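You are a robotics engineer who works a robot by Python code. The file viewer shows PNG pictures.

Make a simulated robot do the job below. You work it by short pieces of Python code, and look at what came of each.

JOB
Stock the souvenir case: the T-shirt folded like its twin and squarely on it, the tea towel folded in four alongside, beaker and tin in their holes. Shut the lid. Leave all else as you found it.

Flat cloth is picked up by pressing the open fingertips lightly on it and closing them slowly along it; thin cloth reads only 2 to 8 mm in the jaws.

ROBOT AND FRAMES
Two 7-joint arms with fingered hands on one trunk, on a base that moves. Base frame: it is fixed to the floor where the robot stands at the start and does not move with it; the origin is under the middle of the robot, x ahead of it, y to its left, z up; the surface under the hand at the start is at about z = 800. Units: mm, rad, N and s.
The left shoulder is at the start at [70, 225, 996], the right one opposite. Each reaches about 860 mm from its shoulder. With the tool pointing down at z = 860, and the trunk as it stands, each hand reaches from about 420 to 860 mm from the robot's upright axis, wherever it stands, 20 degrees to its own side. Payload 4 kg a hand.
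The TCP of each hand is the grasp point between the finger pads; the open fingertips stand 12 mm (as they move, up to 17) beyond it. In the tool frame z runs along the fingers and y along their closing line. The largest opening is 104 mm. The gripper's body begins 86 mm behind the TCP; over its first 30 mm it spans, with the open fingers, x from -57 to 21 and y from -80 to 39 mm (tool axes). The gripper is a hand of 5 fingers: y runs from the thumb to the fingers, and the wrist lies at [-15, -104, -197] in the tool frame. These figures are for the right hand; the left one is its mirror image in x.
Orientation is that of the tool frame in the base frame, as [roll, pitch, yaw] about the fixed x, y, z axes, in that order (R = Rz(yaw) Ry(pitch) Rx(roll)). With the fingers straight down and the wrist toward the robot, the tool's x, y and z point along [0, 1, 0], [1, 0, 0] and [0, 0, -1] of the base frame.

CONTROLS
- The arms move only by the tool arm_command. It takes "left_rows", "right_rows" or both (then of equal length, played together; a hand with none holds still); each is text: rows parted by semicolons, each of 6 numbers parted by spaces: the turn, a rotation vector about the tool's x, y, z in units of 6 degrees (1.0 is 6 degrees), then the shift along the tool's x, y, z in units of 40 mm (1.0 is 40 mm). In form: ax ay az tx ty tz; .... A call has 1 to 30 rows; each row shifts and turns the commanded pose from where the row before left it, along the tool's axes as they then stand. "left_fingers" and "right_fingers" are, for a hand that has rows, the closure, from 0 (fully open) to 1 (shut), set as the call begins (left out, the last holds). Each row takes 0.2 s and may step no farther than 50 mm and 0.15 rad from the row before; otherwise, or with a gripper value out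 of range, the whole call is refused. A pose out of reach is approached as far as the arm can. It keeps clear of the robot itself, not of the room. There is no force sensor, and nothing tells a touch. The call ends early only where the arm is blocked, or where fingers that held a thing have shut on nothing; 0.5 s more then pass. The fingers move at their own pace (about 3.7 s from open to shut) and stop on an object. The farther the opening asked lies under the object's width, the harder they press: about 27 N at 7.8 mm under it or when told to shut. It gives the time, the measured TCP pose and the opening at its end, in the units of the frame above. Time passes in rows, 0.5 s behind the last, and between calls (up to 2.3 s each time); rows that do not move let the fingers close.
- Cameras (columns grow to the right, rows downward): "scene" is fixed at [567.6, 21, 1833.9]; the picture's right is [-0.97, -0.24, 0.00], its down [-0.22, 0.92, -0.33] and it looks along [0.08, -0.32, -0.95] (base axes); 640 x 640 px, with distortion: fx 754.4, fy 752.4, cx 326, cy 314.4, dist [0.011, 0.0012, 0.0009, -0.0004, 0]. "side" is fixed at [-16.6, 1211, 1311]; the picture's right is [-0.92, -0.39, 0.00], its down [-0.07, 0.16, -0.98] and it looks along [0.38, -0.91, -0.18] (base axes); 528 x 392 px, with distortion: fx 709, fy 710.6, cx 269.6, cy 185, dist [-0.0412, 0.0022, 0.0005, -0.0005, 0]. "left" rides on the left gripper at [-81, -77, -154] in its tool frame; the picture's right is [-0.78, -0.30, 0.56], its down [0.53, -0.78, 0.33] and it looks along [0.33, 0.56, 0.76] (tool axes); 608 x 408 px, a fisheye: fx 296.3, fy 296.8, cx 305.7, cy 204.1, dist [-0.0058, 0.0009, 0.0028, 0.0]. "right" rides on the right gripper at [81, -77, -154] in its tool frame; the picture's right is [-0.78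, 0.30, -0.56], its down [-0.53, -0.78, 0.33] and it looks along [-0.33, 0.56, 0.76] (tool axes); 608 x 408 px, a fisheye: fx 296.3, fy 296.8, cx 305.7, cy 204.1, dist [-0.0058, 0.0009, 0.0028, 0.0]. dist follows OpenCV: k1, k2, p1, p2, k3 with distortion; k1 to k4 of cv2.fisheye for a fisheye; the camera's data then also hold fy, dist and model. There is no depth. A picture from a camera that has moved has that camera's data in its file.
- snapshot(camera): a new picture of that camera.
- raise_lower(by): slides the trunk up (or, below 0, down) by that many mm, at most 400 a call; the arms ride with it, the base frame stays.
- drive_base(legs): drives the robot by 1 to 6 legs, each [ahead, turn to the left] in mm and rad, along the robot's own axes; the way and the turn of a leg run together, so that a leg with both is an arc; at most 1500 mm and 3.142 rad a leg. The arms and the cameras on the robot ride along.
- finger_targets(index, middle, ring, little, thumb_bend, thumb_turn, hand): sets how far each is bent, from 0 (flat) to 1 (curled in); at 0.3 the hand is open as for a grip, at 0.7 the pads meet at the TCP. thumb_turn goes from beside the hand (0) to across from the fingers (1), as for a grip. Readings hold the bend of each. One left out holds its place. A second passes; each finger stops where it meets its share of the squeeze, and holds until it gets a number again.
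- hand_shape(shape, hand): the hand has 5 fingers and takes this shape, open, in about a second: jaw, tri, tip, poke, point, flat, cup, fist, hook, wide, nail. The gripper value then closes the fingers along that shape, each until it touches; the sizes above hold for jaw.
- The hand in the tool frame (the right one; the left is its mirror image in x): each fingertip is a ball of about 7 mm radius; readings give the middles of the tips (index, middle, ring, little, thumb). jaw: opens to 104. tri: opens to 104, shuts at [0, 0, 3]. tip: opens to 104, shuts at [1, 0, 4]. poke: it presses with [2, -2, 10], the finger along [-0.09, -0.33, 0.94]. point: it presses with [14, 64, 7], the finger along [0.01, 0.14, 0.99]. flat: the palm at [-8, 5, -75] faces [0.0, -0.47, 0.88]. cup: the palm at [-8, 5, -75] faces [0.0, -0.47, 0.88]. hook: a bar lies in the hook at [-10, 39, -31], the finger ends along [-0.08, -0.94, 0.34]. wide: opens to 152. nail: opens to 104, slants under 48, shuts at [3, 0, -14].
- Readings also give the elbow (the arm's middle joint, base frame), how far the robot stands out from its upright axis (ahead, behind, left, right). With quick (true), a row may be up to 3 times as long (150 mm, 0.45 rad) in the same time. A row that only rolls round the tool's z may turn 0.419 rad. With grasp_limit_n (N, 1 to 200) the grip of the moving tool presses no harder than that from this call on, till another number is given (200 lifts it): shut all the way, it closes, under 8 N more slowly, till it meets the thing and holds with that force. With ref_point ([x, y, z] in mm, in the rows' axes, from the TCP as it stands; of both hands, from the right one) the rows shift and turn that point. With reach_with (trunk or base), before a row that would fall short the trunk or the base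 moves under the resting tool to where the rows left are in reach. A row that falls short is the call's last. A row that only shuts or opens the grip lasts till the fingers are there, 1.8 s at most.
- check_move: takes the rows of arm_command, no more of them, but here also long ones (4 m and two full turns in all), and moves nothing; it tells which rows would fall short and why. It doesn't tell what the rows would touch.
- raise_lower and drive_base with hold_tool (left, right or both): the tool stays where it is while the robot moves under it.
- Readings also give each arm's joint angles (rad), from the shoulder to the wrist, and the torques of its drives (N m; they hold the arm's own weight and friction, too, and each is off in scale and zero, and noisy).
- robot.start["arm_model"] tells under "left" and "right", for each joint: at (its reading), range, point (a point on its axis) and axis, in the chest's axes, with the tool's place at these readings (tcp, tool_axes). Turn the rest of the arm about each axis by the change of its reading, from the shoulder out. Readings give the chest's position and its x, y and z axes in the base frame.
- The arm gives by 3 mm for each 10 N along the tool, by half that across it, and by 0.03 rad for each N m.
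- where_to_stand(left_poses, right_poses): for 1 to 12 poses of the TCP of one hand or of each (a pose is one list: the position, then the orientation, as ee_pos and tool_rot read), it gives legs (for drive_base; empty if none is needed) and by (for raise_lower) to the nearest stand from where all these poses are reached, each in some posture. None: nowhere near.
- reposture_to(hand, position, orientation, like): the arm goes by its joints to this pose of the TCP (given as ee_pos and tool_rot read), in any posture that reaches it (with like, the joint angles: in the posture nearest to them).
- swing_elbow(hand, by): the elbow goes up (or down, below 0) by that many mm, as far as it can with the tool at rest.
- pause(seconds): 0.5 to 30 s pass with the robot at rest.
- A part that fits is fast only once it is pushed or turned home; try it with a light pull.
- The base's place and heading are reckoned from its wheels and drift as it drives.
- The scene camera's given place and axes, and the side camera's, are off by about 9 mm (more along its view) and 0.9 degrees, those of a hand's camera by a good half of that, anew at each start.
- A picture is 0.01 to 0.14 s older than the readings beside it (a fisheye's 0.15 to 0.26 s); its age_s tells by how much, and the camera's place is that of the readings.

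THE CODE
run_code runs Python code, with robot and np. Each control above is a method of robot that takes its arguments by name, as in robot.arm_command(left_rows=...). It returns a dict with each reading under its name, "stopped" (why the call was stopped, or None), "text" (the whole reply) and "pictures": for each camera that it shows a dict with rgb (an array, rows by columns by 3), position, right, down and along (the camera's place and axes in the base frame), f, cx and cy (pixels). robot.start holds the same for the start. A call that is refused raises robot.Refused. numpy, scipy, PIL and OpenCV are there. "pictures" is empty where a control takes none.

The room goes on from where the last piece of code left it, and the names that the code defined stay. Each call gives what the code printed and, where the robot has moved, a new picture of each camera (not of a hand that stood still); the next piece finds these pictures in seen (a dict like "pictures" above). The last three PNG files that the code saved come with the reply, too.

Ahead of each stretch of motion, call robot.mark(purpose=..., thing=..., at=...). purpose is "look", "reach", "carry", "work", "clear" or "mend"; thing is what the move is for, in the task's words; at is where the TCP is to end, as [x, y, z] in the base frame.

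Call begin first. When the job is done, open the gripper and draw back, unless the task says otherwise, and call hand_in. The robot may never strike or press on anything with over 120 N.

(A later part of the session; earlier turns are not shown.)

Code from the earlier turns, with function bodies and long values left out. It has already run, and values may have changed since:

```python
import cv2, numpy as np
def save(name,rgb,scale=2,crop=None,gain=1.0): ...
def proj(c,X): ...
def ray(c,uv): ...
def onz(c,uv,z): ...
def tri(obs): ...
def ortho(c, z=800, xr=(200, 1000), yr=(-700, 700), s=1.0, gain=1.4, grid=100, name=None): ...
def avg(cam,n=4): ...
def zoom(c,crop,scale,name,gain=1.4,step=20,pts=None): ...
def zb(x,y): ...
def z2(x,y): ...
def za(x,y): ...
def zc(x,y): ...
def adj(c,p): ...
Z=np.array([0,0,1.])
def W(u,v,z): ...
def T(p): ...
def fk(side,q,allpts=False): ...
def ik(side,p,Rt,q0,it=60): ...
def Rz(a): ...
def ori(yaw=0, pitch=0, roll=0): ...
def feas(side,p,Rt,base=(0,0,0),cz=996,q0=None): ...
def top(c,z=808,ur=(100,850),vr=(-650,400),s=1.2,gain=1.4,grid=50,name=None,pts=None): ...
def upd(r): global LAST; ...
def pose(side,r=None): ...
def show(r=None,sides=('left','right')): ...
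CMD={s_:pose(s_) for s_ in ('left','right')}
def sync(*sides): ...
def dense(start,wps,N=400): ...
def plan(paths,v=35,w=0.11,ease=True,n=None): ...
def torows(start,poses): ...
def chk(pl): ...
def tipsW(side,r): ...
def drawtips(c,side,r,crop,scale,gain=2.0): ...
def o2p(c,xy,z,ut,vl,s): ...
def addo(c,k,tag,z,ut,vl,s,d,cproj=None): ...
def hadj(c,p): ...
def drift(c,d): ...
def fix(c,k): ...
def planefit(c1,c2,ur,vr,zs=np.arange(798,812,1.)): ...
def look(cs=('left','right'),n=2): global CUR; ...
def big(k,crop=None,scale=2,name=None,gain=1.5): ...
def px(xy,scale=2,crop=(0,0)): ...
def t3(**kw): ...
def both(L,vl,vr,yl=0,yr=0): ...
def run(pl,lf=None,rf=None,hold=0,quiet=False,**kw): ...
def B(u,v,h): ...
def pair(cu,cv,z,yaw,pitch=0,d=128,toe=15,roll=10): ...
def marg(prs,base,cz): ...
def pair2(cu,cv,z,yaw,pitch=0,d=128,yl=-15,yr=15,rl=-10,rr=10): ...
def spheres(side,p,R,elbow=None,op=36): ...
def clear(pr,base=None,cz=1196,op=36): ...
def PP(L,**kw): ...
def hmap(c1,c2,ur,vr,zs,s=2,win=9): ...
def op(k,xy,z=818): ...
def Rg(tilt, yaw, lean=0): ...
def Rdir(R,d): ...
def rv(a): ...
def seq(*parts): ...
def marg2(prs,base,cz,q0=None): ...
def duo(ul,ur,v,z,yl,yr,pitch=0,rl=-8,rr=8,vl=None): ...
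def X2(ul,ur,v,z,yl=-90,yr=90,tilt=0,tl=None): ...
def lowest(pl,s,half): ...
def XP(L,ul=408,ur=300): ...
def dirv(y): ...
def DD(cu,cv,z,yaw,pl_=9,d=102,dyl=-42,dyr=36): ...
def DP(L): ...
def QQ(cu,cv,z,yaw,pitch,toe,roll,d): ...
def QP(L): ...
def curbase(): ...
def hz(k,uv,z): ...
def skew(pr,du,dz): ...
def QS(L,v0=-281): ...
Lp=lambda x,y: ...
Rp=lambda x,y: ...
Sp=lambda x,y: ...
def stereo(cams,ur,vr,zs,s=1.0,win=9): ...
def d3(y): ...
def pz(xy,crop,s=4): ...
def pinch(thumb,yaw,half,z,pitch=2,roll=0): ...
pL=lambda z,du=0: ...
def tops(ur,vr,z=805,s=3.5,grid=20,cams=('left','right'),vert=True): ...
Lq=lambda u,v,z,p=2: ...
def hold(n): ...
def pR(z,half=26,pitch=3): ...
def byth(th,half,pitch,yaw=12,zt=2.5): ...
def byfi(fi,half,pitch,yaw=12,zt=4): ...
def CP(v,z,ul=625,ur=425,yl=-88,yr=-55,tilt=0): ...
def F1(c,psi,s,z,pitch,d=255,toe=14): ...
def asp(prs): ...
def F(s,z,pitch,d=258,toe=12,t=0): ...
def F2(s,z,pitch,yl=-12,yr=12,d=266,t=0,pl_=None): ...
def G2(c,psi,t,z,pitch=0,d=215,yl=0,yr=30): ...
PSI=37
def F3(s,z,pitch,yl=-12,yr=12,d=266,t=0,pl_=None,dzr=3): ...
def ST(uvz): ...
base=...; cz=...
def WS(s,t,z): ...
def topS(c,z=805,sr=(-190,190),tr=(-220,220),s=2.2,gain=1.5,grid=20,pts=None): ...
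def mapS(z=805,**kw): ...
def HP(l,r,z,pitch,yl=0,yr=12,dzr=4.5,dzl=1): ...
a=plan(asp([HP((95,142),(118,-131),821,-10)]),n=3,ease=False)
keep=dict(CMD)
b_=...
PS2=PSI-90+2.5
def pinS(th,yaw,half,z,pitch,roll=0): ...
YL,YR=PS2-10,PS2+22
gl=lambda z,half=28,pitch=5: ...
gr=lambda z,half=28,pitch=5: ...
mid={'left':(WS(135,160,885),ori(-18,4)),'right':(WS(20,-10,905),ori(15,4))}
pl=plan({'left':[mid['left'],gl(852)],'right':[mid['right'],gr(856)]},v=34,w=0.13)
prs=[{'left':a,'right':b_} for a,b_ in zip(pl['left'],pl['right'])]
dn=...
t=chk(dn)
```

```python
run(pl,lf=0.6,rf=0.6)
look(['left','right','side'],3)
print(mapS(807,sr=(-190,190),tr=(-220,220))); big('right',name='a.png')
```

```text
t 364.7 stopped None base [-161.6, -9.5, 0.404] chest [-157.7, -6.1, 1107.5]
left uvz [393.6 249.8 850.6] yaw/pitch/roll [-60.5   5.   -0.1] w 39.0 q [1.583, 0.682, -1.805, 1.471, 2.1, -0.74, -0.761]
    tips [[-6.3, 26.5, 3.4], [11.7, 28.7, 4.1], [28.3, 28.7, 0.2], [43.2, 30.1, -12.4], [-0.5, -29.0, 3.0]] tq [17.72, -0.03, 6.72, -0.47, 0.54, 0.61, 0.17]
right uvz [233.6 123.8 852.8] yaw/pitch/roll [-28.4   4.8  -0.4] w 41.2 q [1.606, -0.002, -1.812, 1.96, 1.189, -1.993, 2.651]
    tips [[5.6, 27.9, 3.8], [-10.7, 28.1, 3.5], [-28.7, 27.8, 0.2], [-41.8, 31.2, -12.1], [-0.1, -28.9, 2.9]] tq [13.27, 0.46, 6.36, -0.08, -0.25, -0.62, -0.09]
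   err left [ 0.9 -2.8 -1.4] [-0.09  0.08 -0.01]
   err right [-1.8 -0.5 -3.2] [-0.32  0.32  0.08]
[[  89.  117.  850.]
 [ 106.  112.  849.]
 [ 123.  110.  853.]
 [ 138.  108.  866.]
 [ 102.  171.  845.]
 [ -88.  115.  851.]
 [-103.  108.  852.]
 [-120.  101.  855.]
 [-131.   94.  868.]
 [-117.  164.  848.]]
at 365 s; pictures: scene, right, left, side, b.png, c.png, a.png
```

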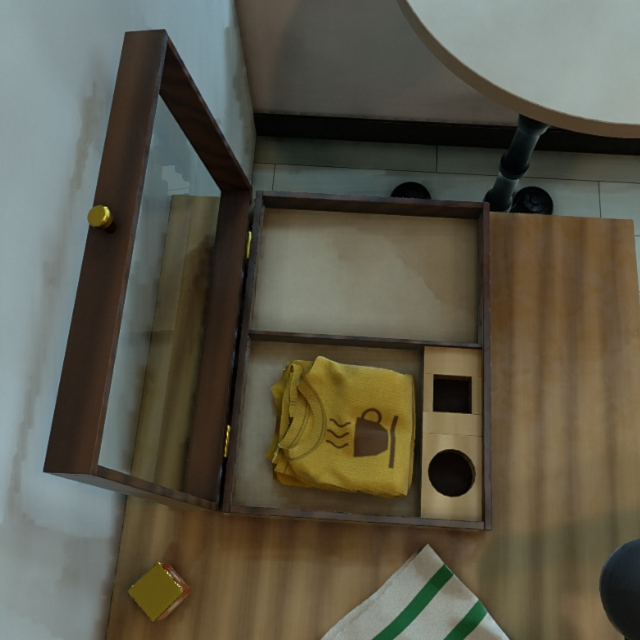

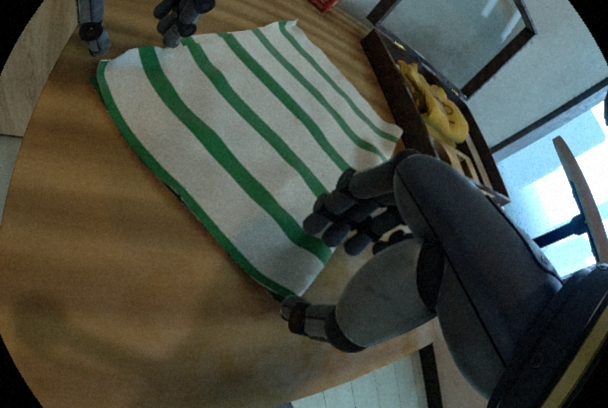

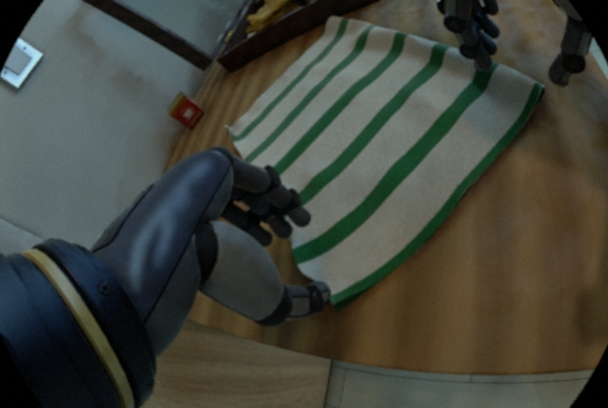

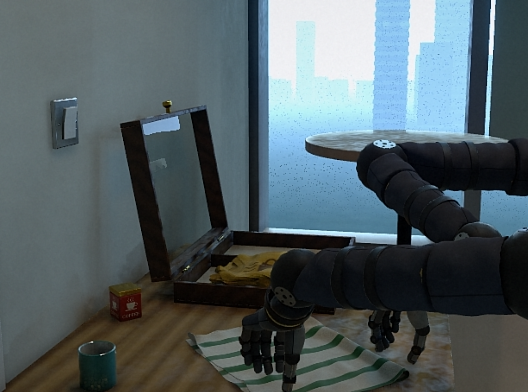

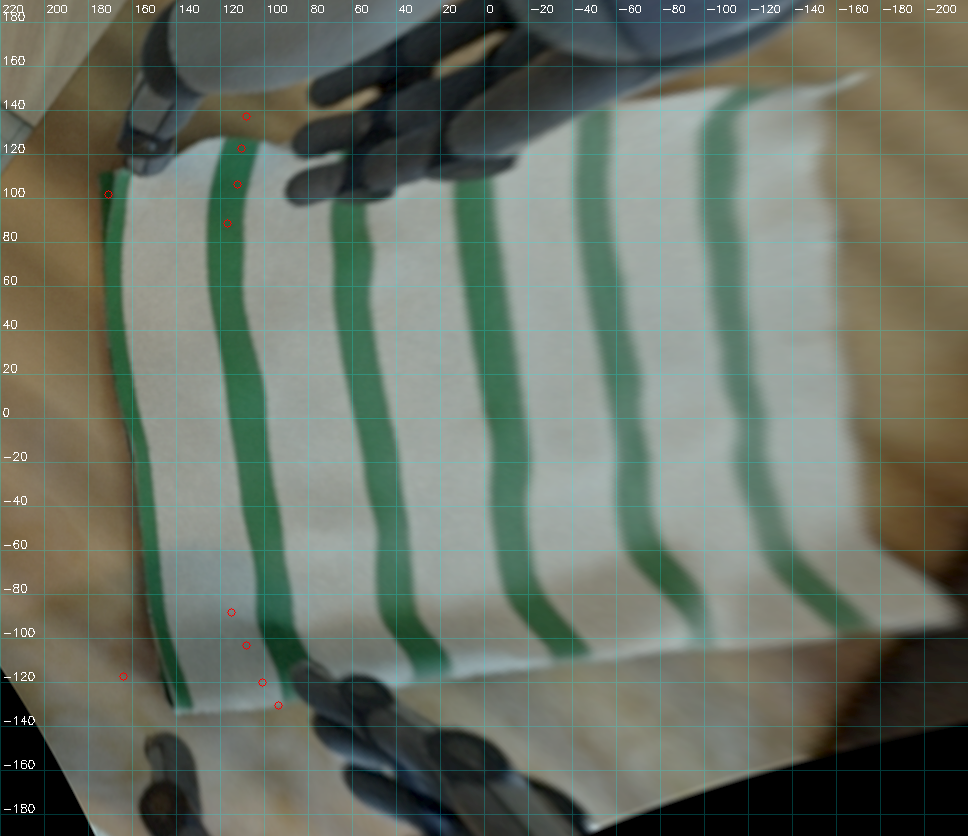

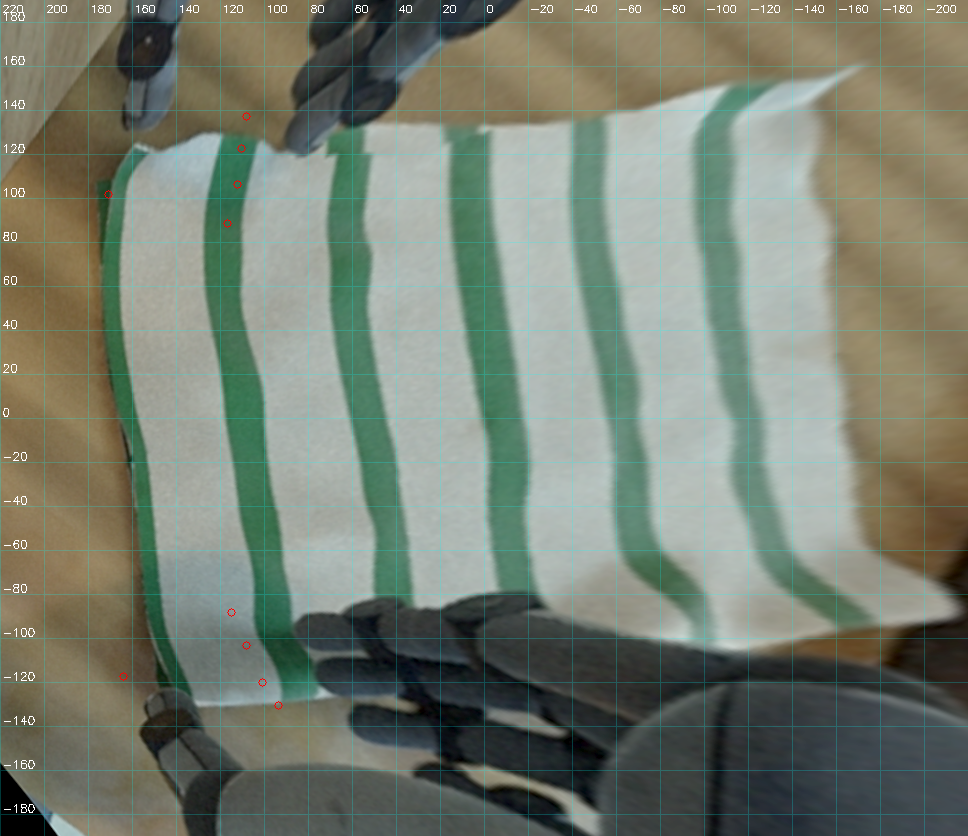

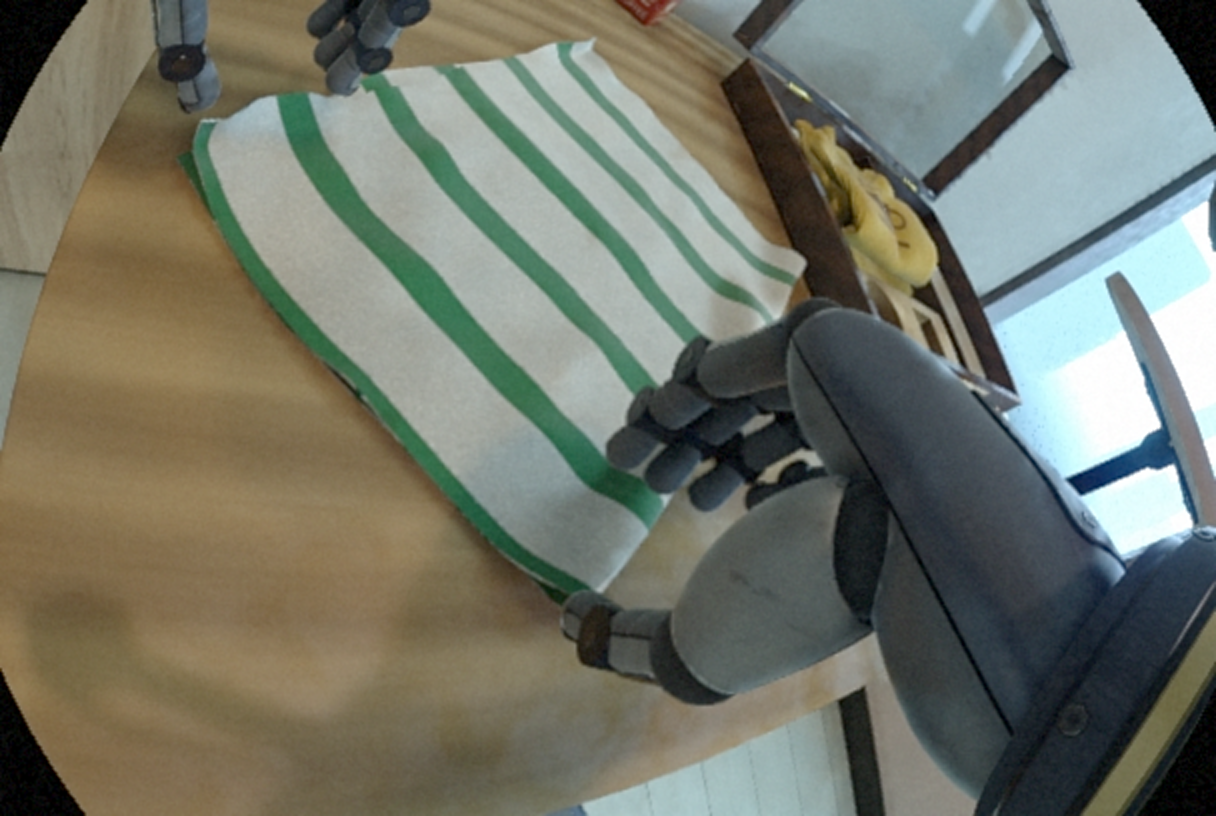

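```python
gl=lambda z,half=28.5,pitch=5:pinS((95.5,183),YL,half,z+1.3,pitch)
gr=lambda z,half=28.5,pitch=5:pinS((-114,157),YR,half,z+3.2,pitch)
pl=plan({'left':[gl(825),gl(810.7)],'right':[gr(825),gr(810.7)]},n=6)
t=chk(pl); print(t[:30])
if t.startswith('every row'):
    run(pl)
    look(['left','right'],3)
    print(np.round([ST(T(p)) for s_ in ('left','right') for p in tipsW(s_,LAST)])); zoom(CUR['left'],(230,170,430,350),5,'b.png'); zoom(CUR['right'],(190,170,400,350),5,'c.png')
```

```text
every row is in reach
left fin
t 366.4 stopped None base [-161.6, -9.5, 0.404] chest [-159.0, -6.3, 1109.3]
left uvz [381.6 253.8 814.5] yaw/pitch/roll [-60.4   5.    0.1] w 39.8 q [1.513, 0.702, -1.817, 1.487, 2.068, -0.679, -0.791]
    tips [[-6.3, 26.5, 3.4], [11.7, 28.7, 4.1], [28.3, 28.7, 0.2], [43.2, 30.1, -12.4], [-0.5, -29.0, 3.0]] tq [14.48, -0.46, 3.98, -0.12, -0.08, 0.23, 0.14]
right uvz [237.6 120.  814.1] yaw/pitch/roll [-28.3   4.5  -0.2] w 41.5 q [1.613, -0.021, -1.95, 1.934, 1.166, -1.859, 2.697]
    tips [[5.6, 27.9, 3.8], [-10.7, 28.1, 3.5], [-28.7, 27.8, 0.2], [-41.8, 31.2, -12.1], [-0.8, -28.3, 2.6]] tq [11.42, 0.63, 3.8, 0.35, 0.05, 0.0, -0.16]
   err left [ 0.7 -1.8  2.5] [ 0.06 -0.1   0.11]
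   err right [-2.6  0.1  0.2] [-0.01  0.53  0.19]
[[  82.  127.  813.]
 [  99.  123.  813.]
 [ 116.  121.  817.]
 [ 130.  119.  830.]
 [  94.  181.  809.]
 [ -87.  110.  812.]
 [-102.  103.  813.]
 [-119.   96.  816.]
 [-130.   88.  829.]
 [-117.  158.  809.]]
at 366 s; pictures: scene, right, left, side, b.png, c.png
```

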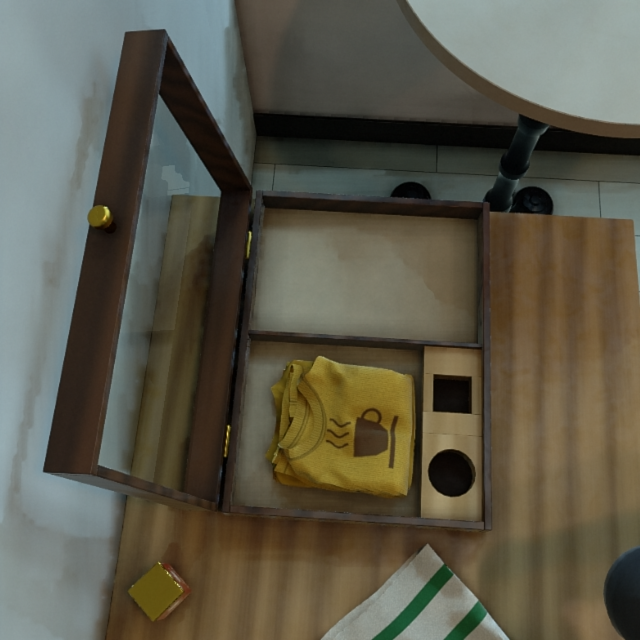

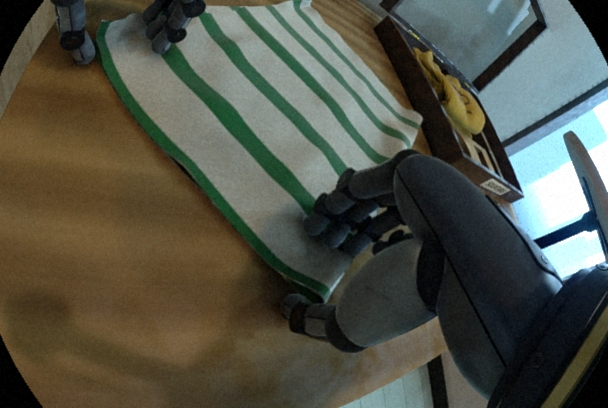

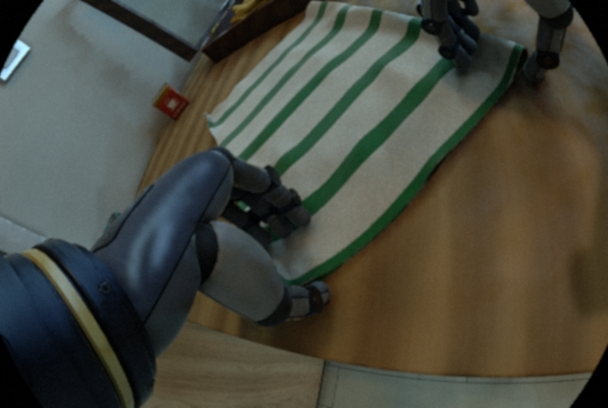

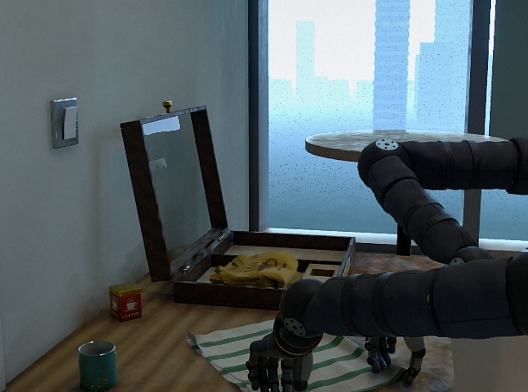

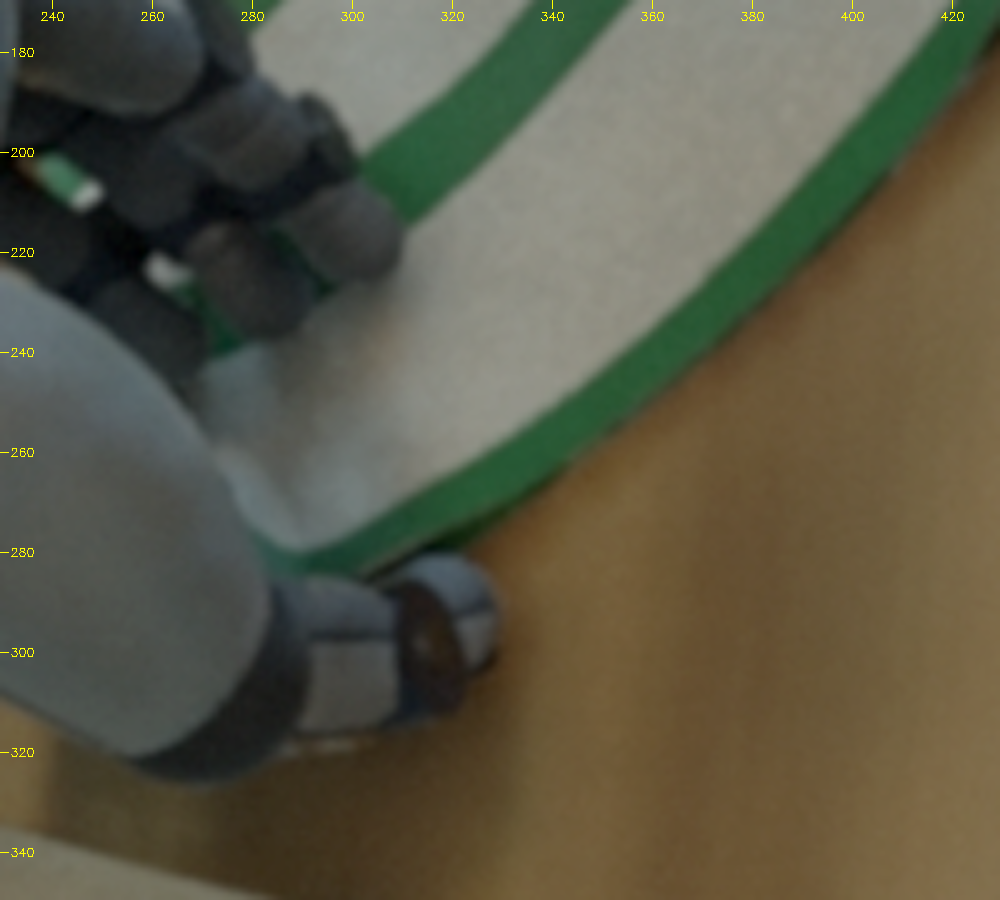

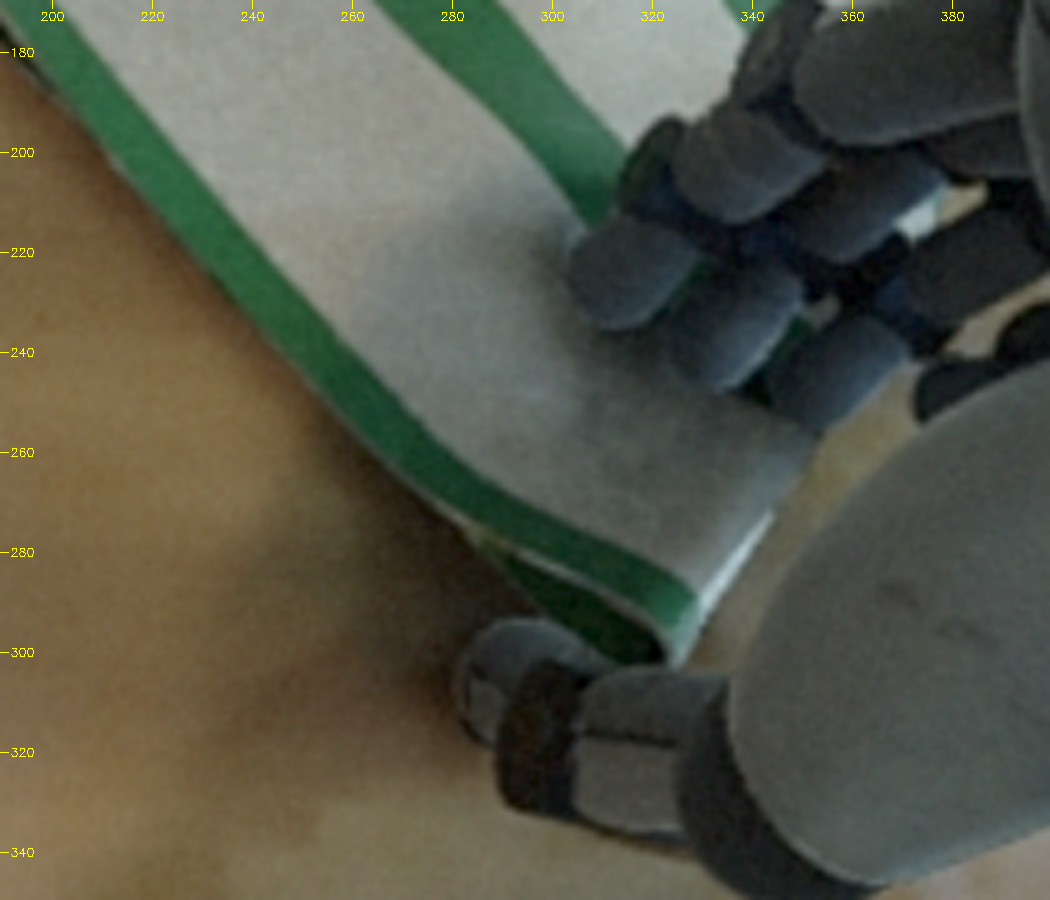

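```python
pl0,pr0=CMD['left'][0].copy(),CMD['right'][0].copy()
def cl(dz,pitch): return {'left':(pl0+dz*Z,ori(YL,pitch)),'right':(pr0+dz*Z,ori(YR,pitch))}
pl={s:[cl(*a)[s] for a in [(-0.5,4),(-0.8,5),(-1.2,6.5),(-1.6,8.5),(-2,11)]] for s in ('left','right')}
try: run(pl,lf=0.84,rf=0.84)
except RuntimeError as e: print(e)
look(['left','right'],2)
print(np.round([ST(T(p)) for s_ in ('left','right') for p in tipsW(s_,LAST)])); zoom(CUR['left'],(230,170,430,350),5,'b.png'); zoom(CUR['right'],(190,170,400,350),5,'c.png'); zoom(CUR['right'],(60,0,220,120),6,'a.png')
```

```text
t 367.9 stopped None base [-161.5, -9.5, 0.404] chest [-158.1, -6.0, 1108.9]
left uvz [381.8 253.4 810.4] yaw/pitch/roll [-60.5  11.1  -0.1] w 10.5 q [1.433, 0.749, -1.749, 1.492, 2.159, -0.635, -0.93]
    tips [[-5.8, 10.3, 3.3], [10.2, 9.7, 2.0], [27.9, 8.9, 0.1], [42.2, 11.2, -11.9], [-1.3, -4.0, 0.6]] tq [14.24, 0.93, 5.01, -0.02, 0.19, 0.25, 0.02]
right uvz [239.1 118.9 810.5] yaw/pitch/roll [-28.5  10.7  -0.2] w 13.0 q [1.536, -0.061, -1.944, 1.909, 1.079, -2.002, 2.709]
    tips [[5.9, 10.7, 2.8], [-11.0, 13.8, 2.9], [-28.2, 11.0, 0.5], [-42.7, 11.7, -11.3], [2.3, -1.1, -0.6]] tq [11.59, -1.03, 4.92, 0.54, 0.03, -0.26, -0.05]
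   err left [ 0.8 -2.2  0.4] [-0.14  0.03 -0.01]
   err right [-1.2 -1.  -1.4] [-0.07  0.35 -0.04]
[[  84.  143.  809.]
 [ 100.  141.  810.]
 [ 118.  140.  812.]
 [ 132.  138.  824.]
 [  90.  156.  809.]
 [ -94.  124.  810.]
 [-108.  114.  810.]
 [-125.  110.  812.]
 [-139.  105.  824.]
 [-102.  133.  811.]]
at 368 s; pictures: scene, right, left, side, b.png, c.png, a.png
```

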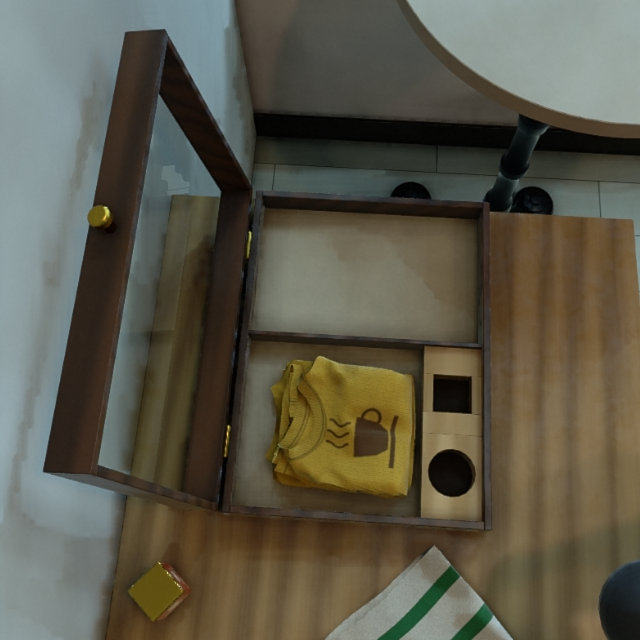

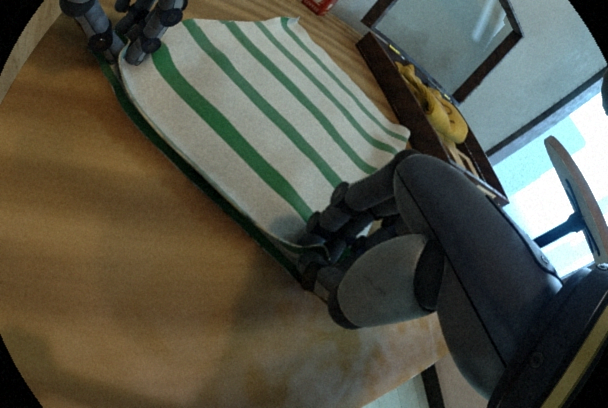

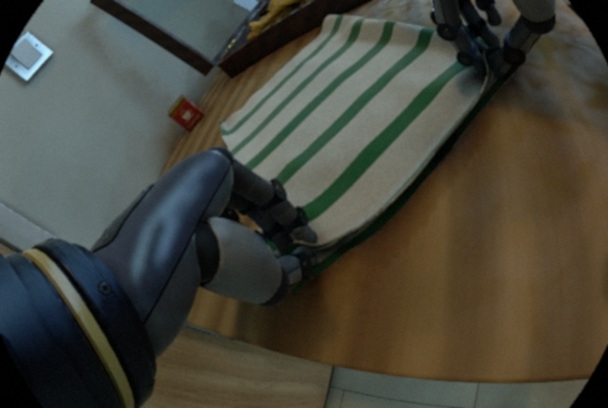

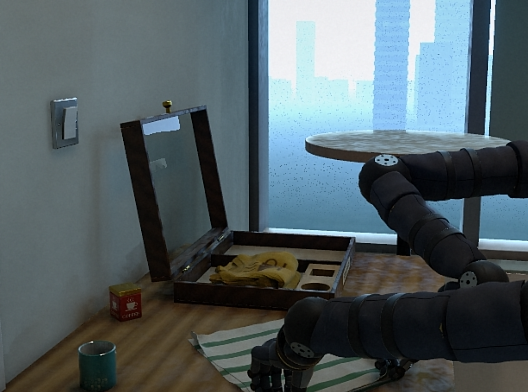

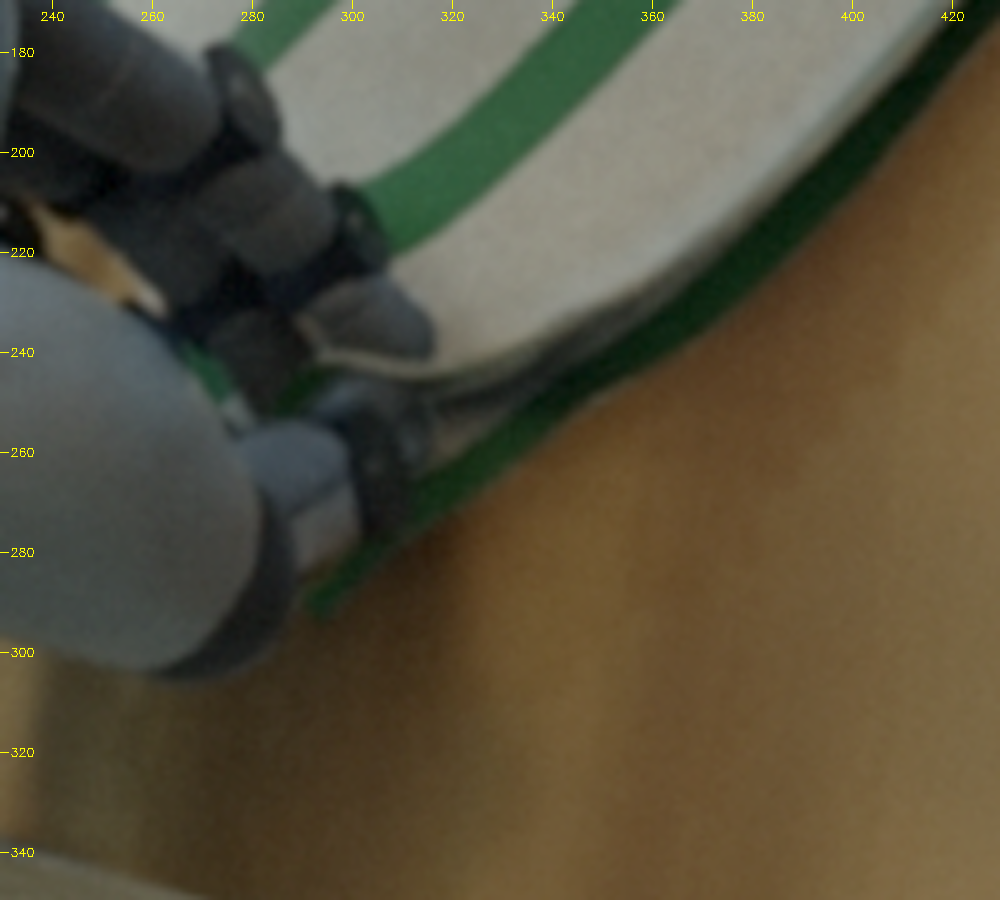

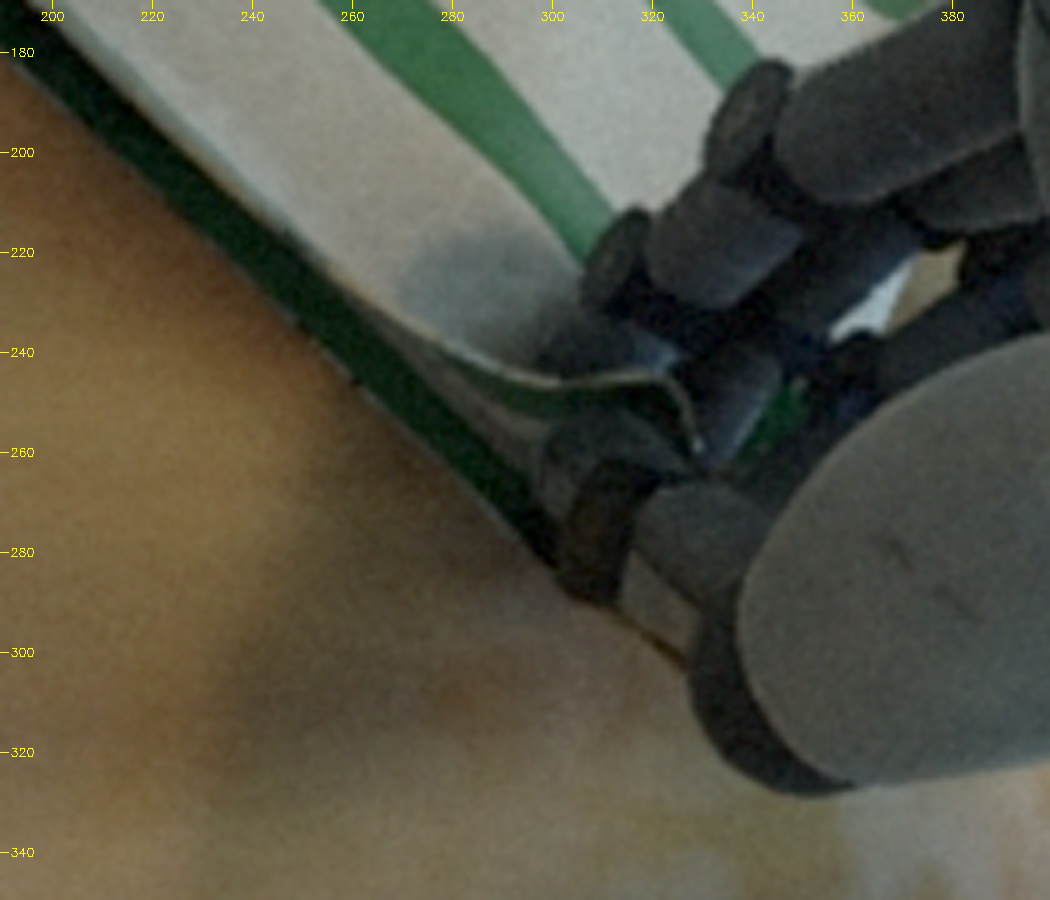

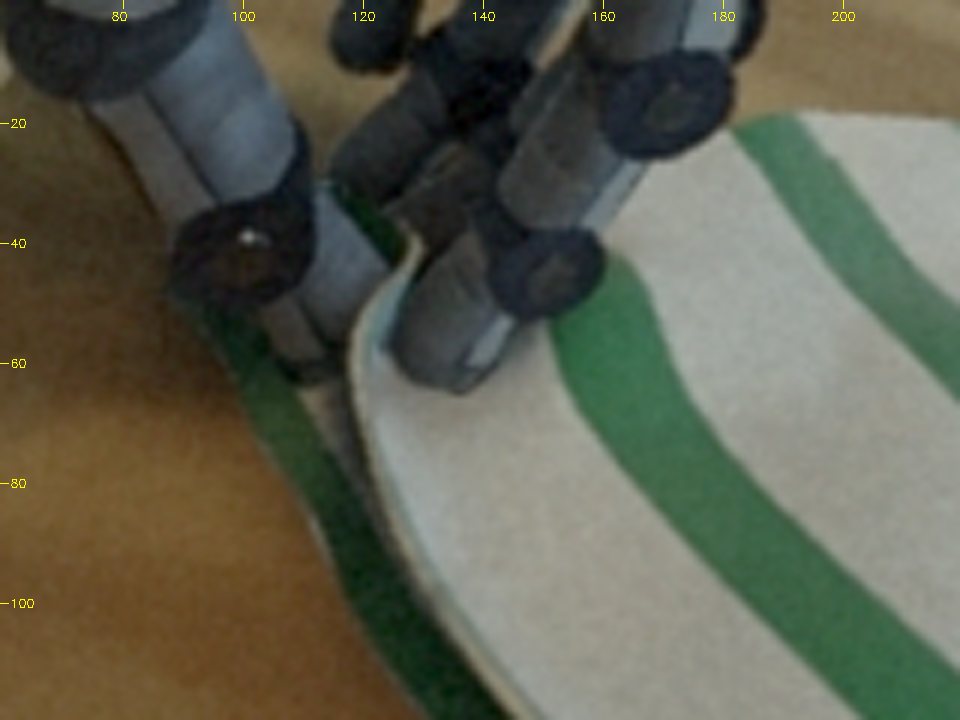

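```python
YR=PSI-5; YL=PS2-3
gr=lambda z,half=23,pitch=4,th=(-141,140):pinS(th,YR,half,z+3.2,pitch)
def thL(s,t,z,half,pitch,yaw=None,zt=2.6):
    R=ori(YL if yaw is None else yaw,pitch,0); return (WS(s,t+2.3,z+1.3)-R@np.array([0,-half,zt]),R)
robot.mark(purpose='mend',thing='tea towel',at=list(map(float,gr(811)[0])))
up={s:[(CMD[s][0]+10*Z+4*d3(PSI+90),CMD[s][1])] for s in ('left','right')}
pl=seq((up,dict(n=3,ease=False)),({'left':[(WS(80,170,845),ori(YL-5,24)),thL(45,215,822,28,45)],'right':[(WS(-108,136,848),ori(-5,7)),gr(846)]},dict(w=0.12)))
prs=[{'left':a,'right':b_} for a,b_ in zip(pl['left'],pl['right'])]
t=chk(pl); print(t[:200],len(prs),[clear(p,base,cz,28)[0] for p in prs],marg(prs,base,cz).round(2))
if t.startswith('every row'):
    run(pl,lf=0.6,rf=0.68)
    look(['left','right'],3)
    print(mapS(807)); big('left',name='a.png')
```

```text
every row is in reach
left fingertips at the last pose, as now bent (base frame): [[267.0, 304.0, 848.0], [278.0, 316.0, 848.0], [288.0, 331.0, 849.0], [292.0, 346.0, 859.0], [262.0, 316.0, 840.0]]
ri 15 [44, 44, 44, 48, 58, 71, 84, 98, 111, 121, 118, 114, 110, 107, 106] [0.91 0.22 1.   0.22 1.01 0.22 1.   0.24 0.97 0.27 0.94 0.3  0.92 0.33
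 0.89 0.35 0.87 0.32 0.84 0.29 0.81 0.25 0.79 0.23 0.77 0.21 0.75 0.19
 0.74 0.19]
t 371.5 stopped None base [-161.5, -9.5, 0.404] chest [-157.6, -5.8, 1107.6]
left uvz [317.3 261.2 842.9] yaw/pitch/roll [-53.6  45.1   0. ] w 43.5 q [0.62, 1.018, -0.96, 1.773, 2.627, -0.515, -1.62]
    tips [[-5.6, 28.0, 3.9], [10.8, 28.1, 3.5], [28.0, 27.6, 0.9], [43.0, 28.8, -13.2], [-0.7, -28.7, 3.3]] tq [11.31, 5.97, 6.19, 2.65, 0.63, -0.15, 0.06]
right uvz [221.5 115.7 846.7] yaw/pitch/roll [32.2  3.6  0.1] w 33.8 q [1.765, 0.326, -2.016, 2.34, 0.703, -1.328, 1.906]
    tips [[6.1, 23.4, 4.2], [-10.6, 23.7, 3.6], [-27.3, 24.3, -0.3], [-43.1, 25.6, -11.8], [0.3, -25.7, 3.1]] tq [13.17, -0.42, 5.72, 0.53, -0.8, -0.31, -0.02]
   err left [ 0.7 -1.6 -2. ] [-0.09 -0.09 -0.07]
   err right [-1.9 -0.1 -2.5] [-0.2   0.38  0.2 ]
[[  39.  175.  860.]
 [  55.  175.  860.]
 [  72.  177.  862.]
 [  87.  186.  873.]
 [  44.  216.  820.]
 [ -96.  143.  844.]
 [ -97.  126.  845.]
 [ -98.  110.  848.]
 [ -99.   94.  860.]
 [-145.  142.  842.]]
at 372 s; pictures: scene, right, left, side, b.png, c.png, a.png
```

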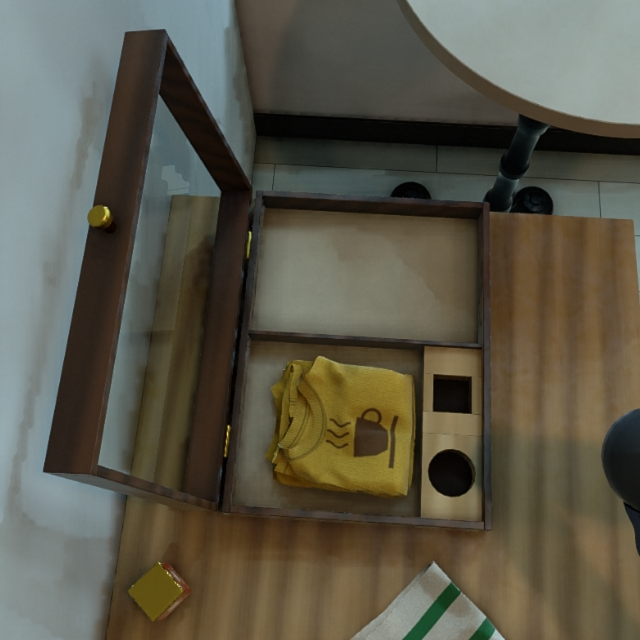

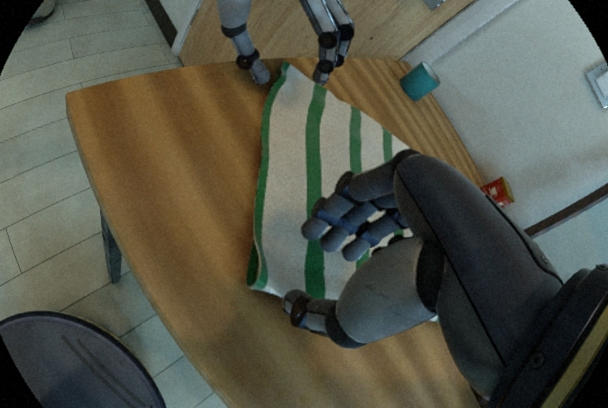

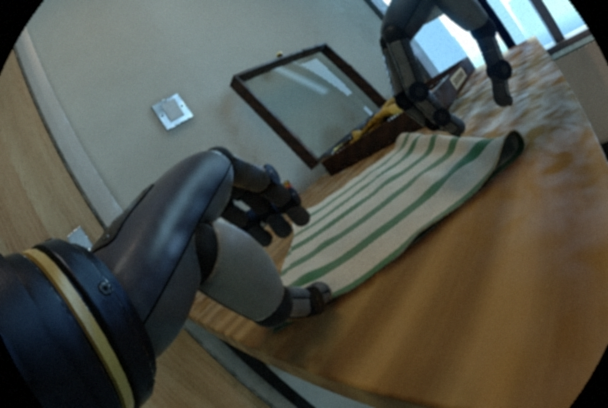

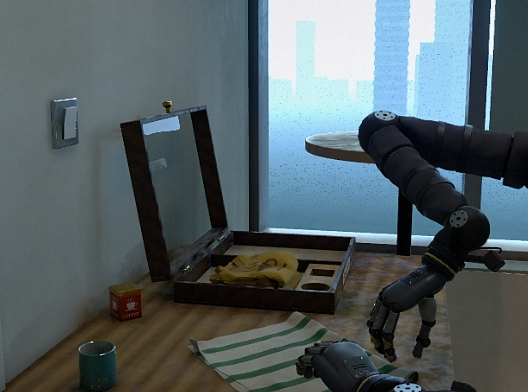

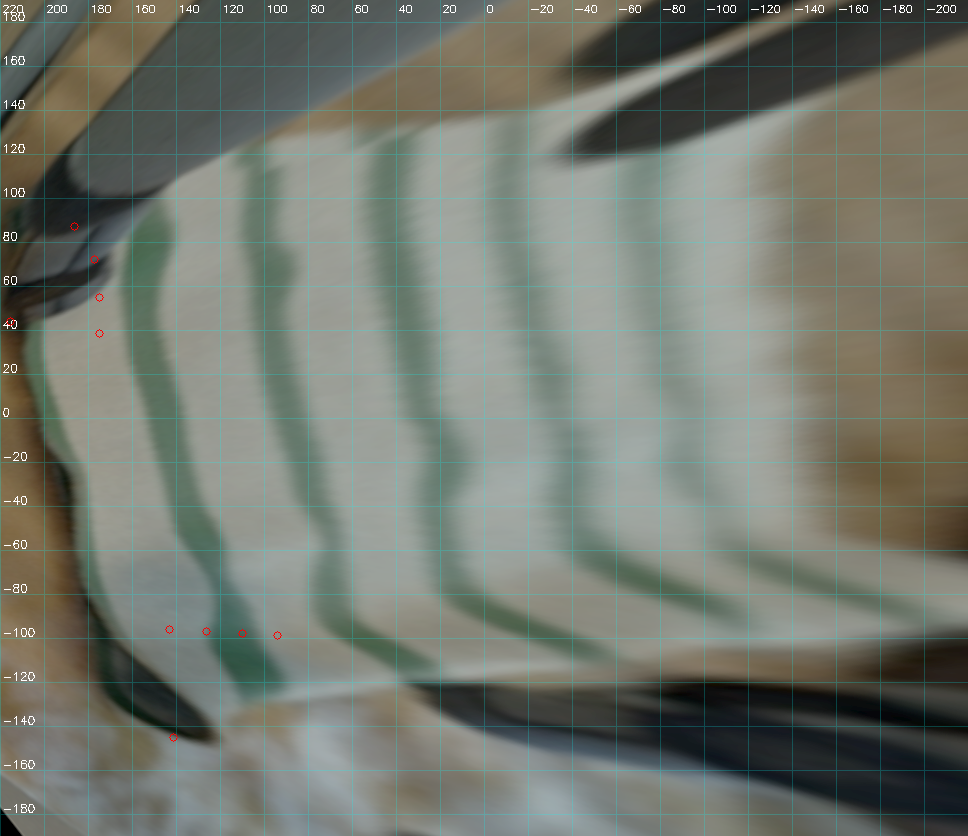

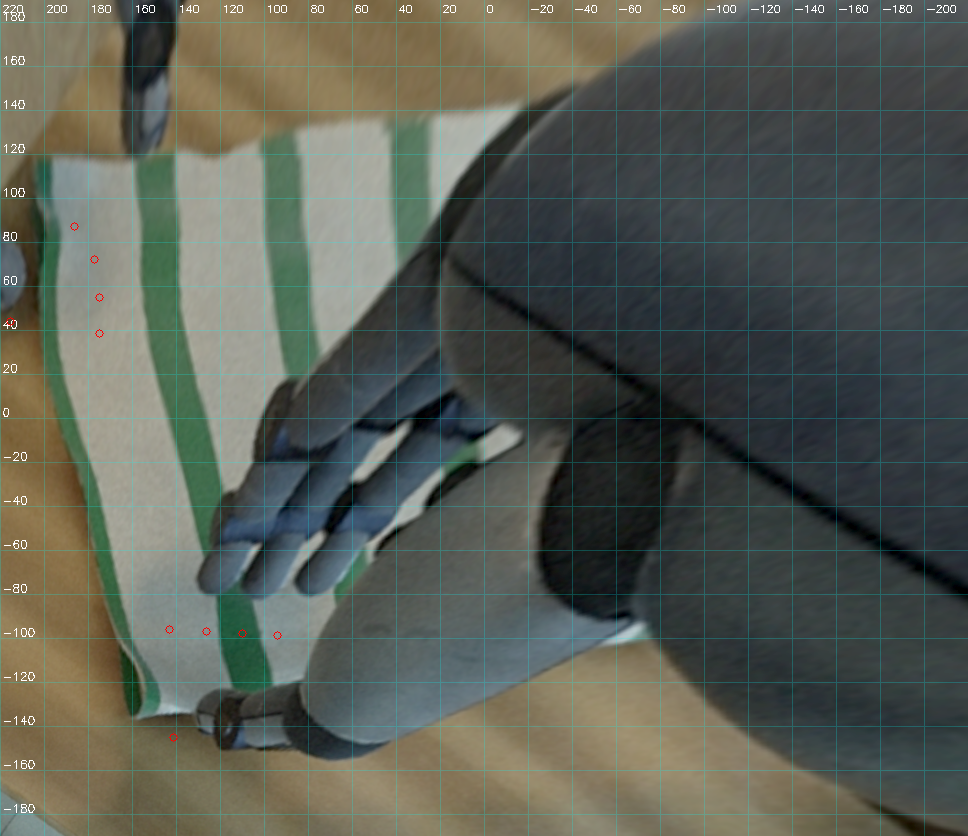

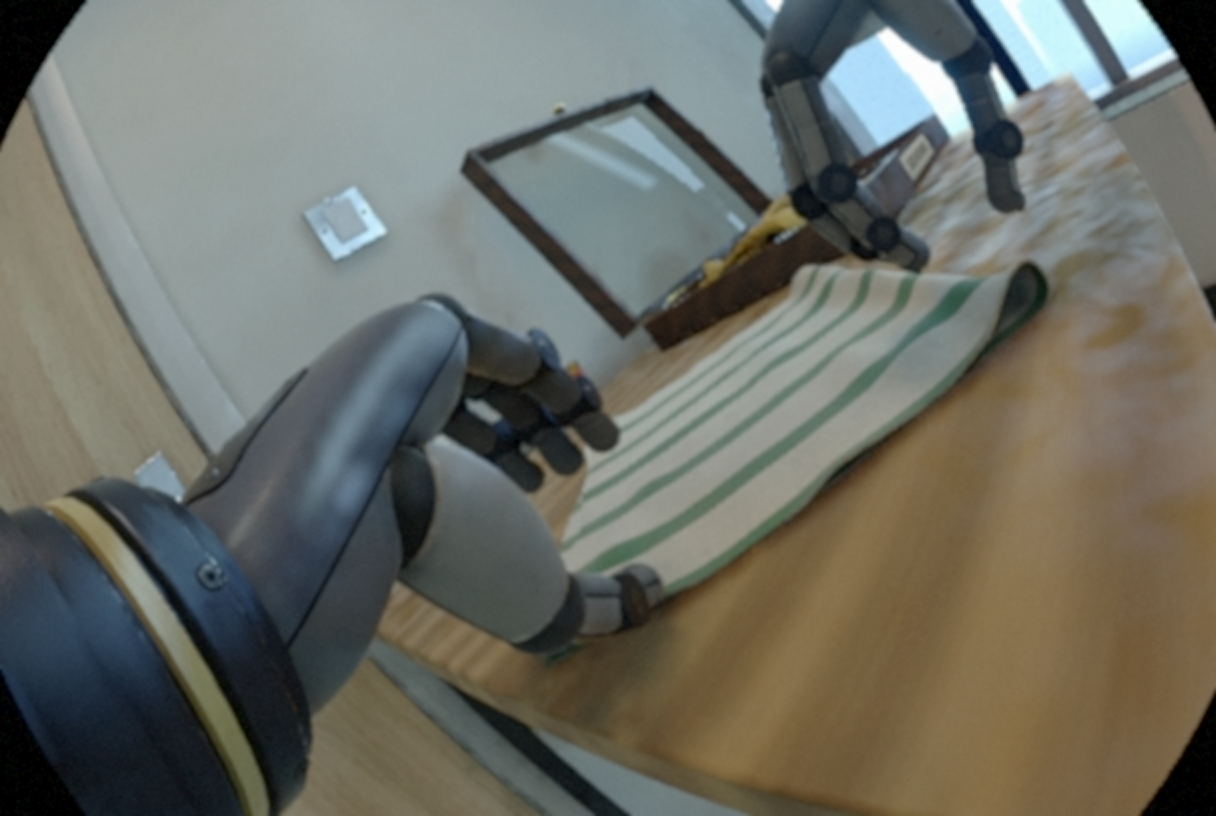

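```python
YR=PSI-2
gr=lambda z,half=21.5,pitch=2:pinS((-147.5,146),YR,half,z+3.0,pitch)
robot.mark(purpose='reach',thing='tea towel',at=list(map(float,gr(811)[0])))
pl=plan({'left':[thL(43,226,820,28,45),thL(40,236,814,28,45)],'right':[gr(830),gr(810)]},n=5)
t=chk(pl); print(t[:30])
if t.startswith('every row'):
    run(pl,rf=0.72,quiet=True)
    pl=plan({'right':[gr(809.5,15,3),gr(808.5,9,5)]},n=4,ease=False)
    try: run(pl,rf=0.84)
    except RuntimeError as e: print(e)
    look(['left','right'],2)
    print(np.round([ST(T(p)) for p in tipsW('right',LAST)])); zoom(CUR['left'],(400,60,580,220),6,'b.png'); zoom(CUR['right'],(200,170,400,350),5,'c.png')
```

```text
every row is in reach
left fin
t 374.3 stopped None base [-161.5, -9.5, 0.404] chest [-158.1, -5.7, 1108.3]
right uvz [201.7 110.7 811.4] yaw/pitch/roll [35.1  5.   0.5] w 14.2 q [1.66, 0.309, -2.1, 2.368, 0.511, -1.358, 1.955]
    tips [[6.0, 11.1, 3.5], [-11.0, 10.1, 2.8], [-28.1, 10.4, 1.7], [-43.7, 11.0, -11.5], [-0.1, -5.6, 0.1]] tq [9.49, -0.65, 2.98, 2.1, 0.34, 0.31, -0.11]
   err right [-0.9  1.  -0.1] [0.37 0.36 0.12]
[[-127.  153.  809.]
 [-129.  136.  809.]
 [-129.  119.  810.]
 [-130.  103.  823.]
 [-144.  147.  811.]]
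at 375 s; pictures: scene, right, left, side, b.png, c.png
```

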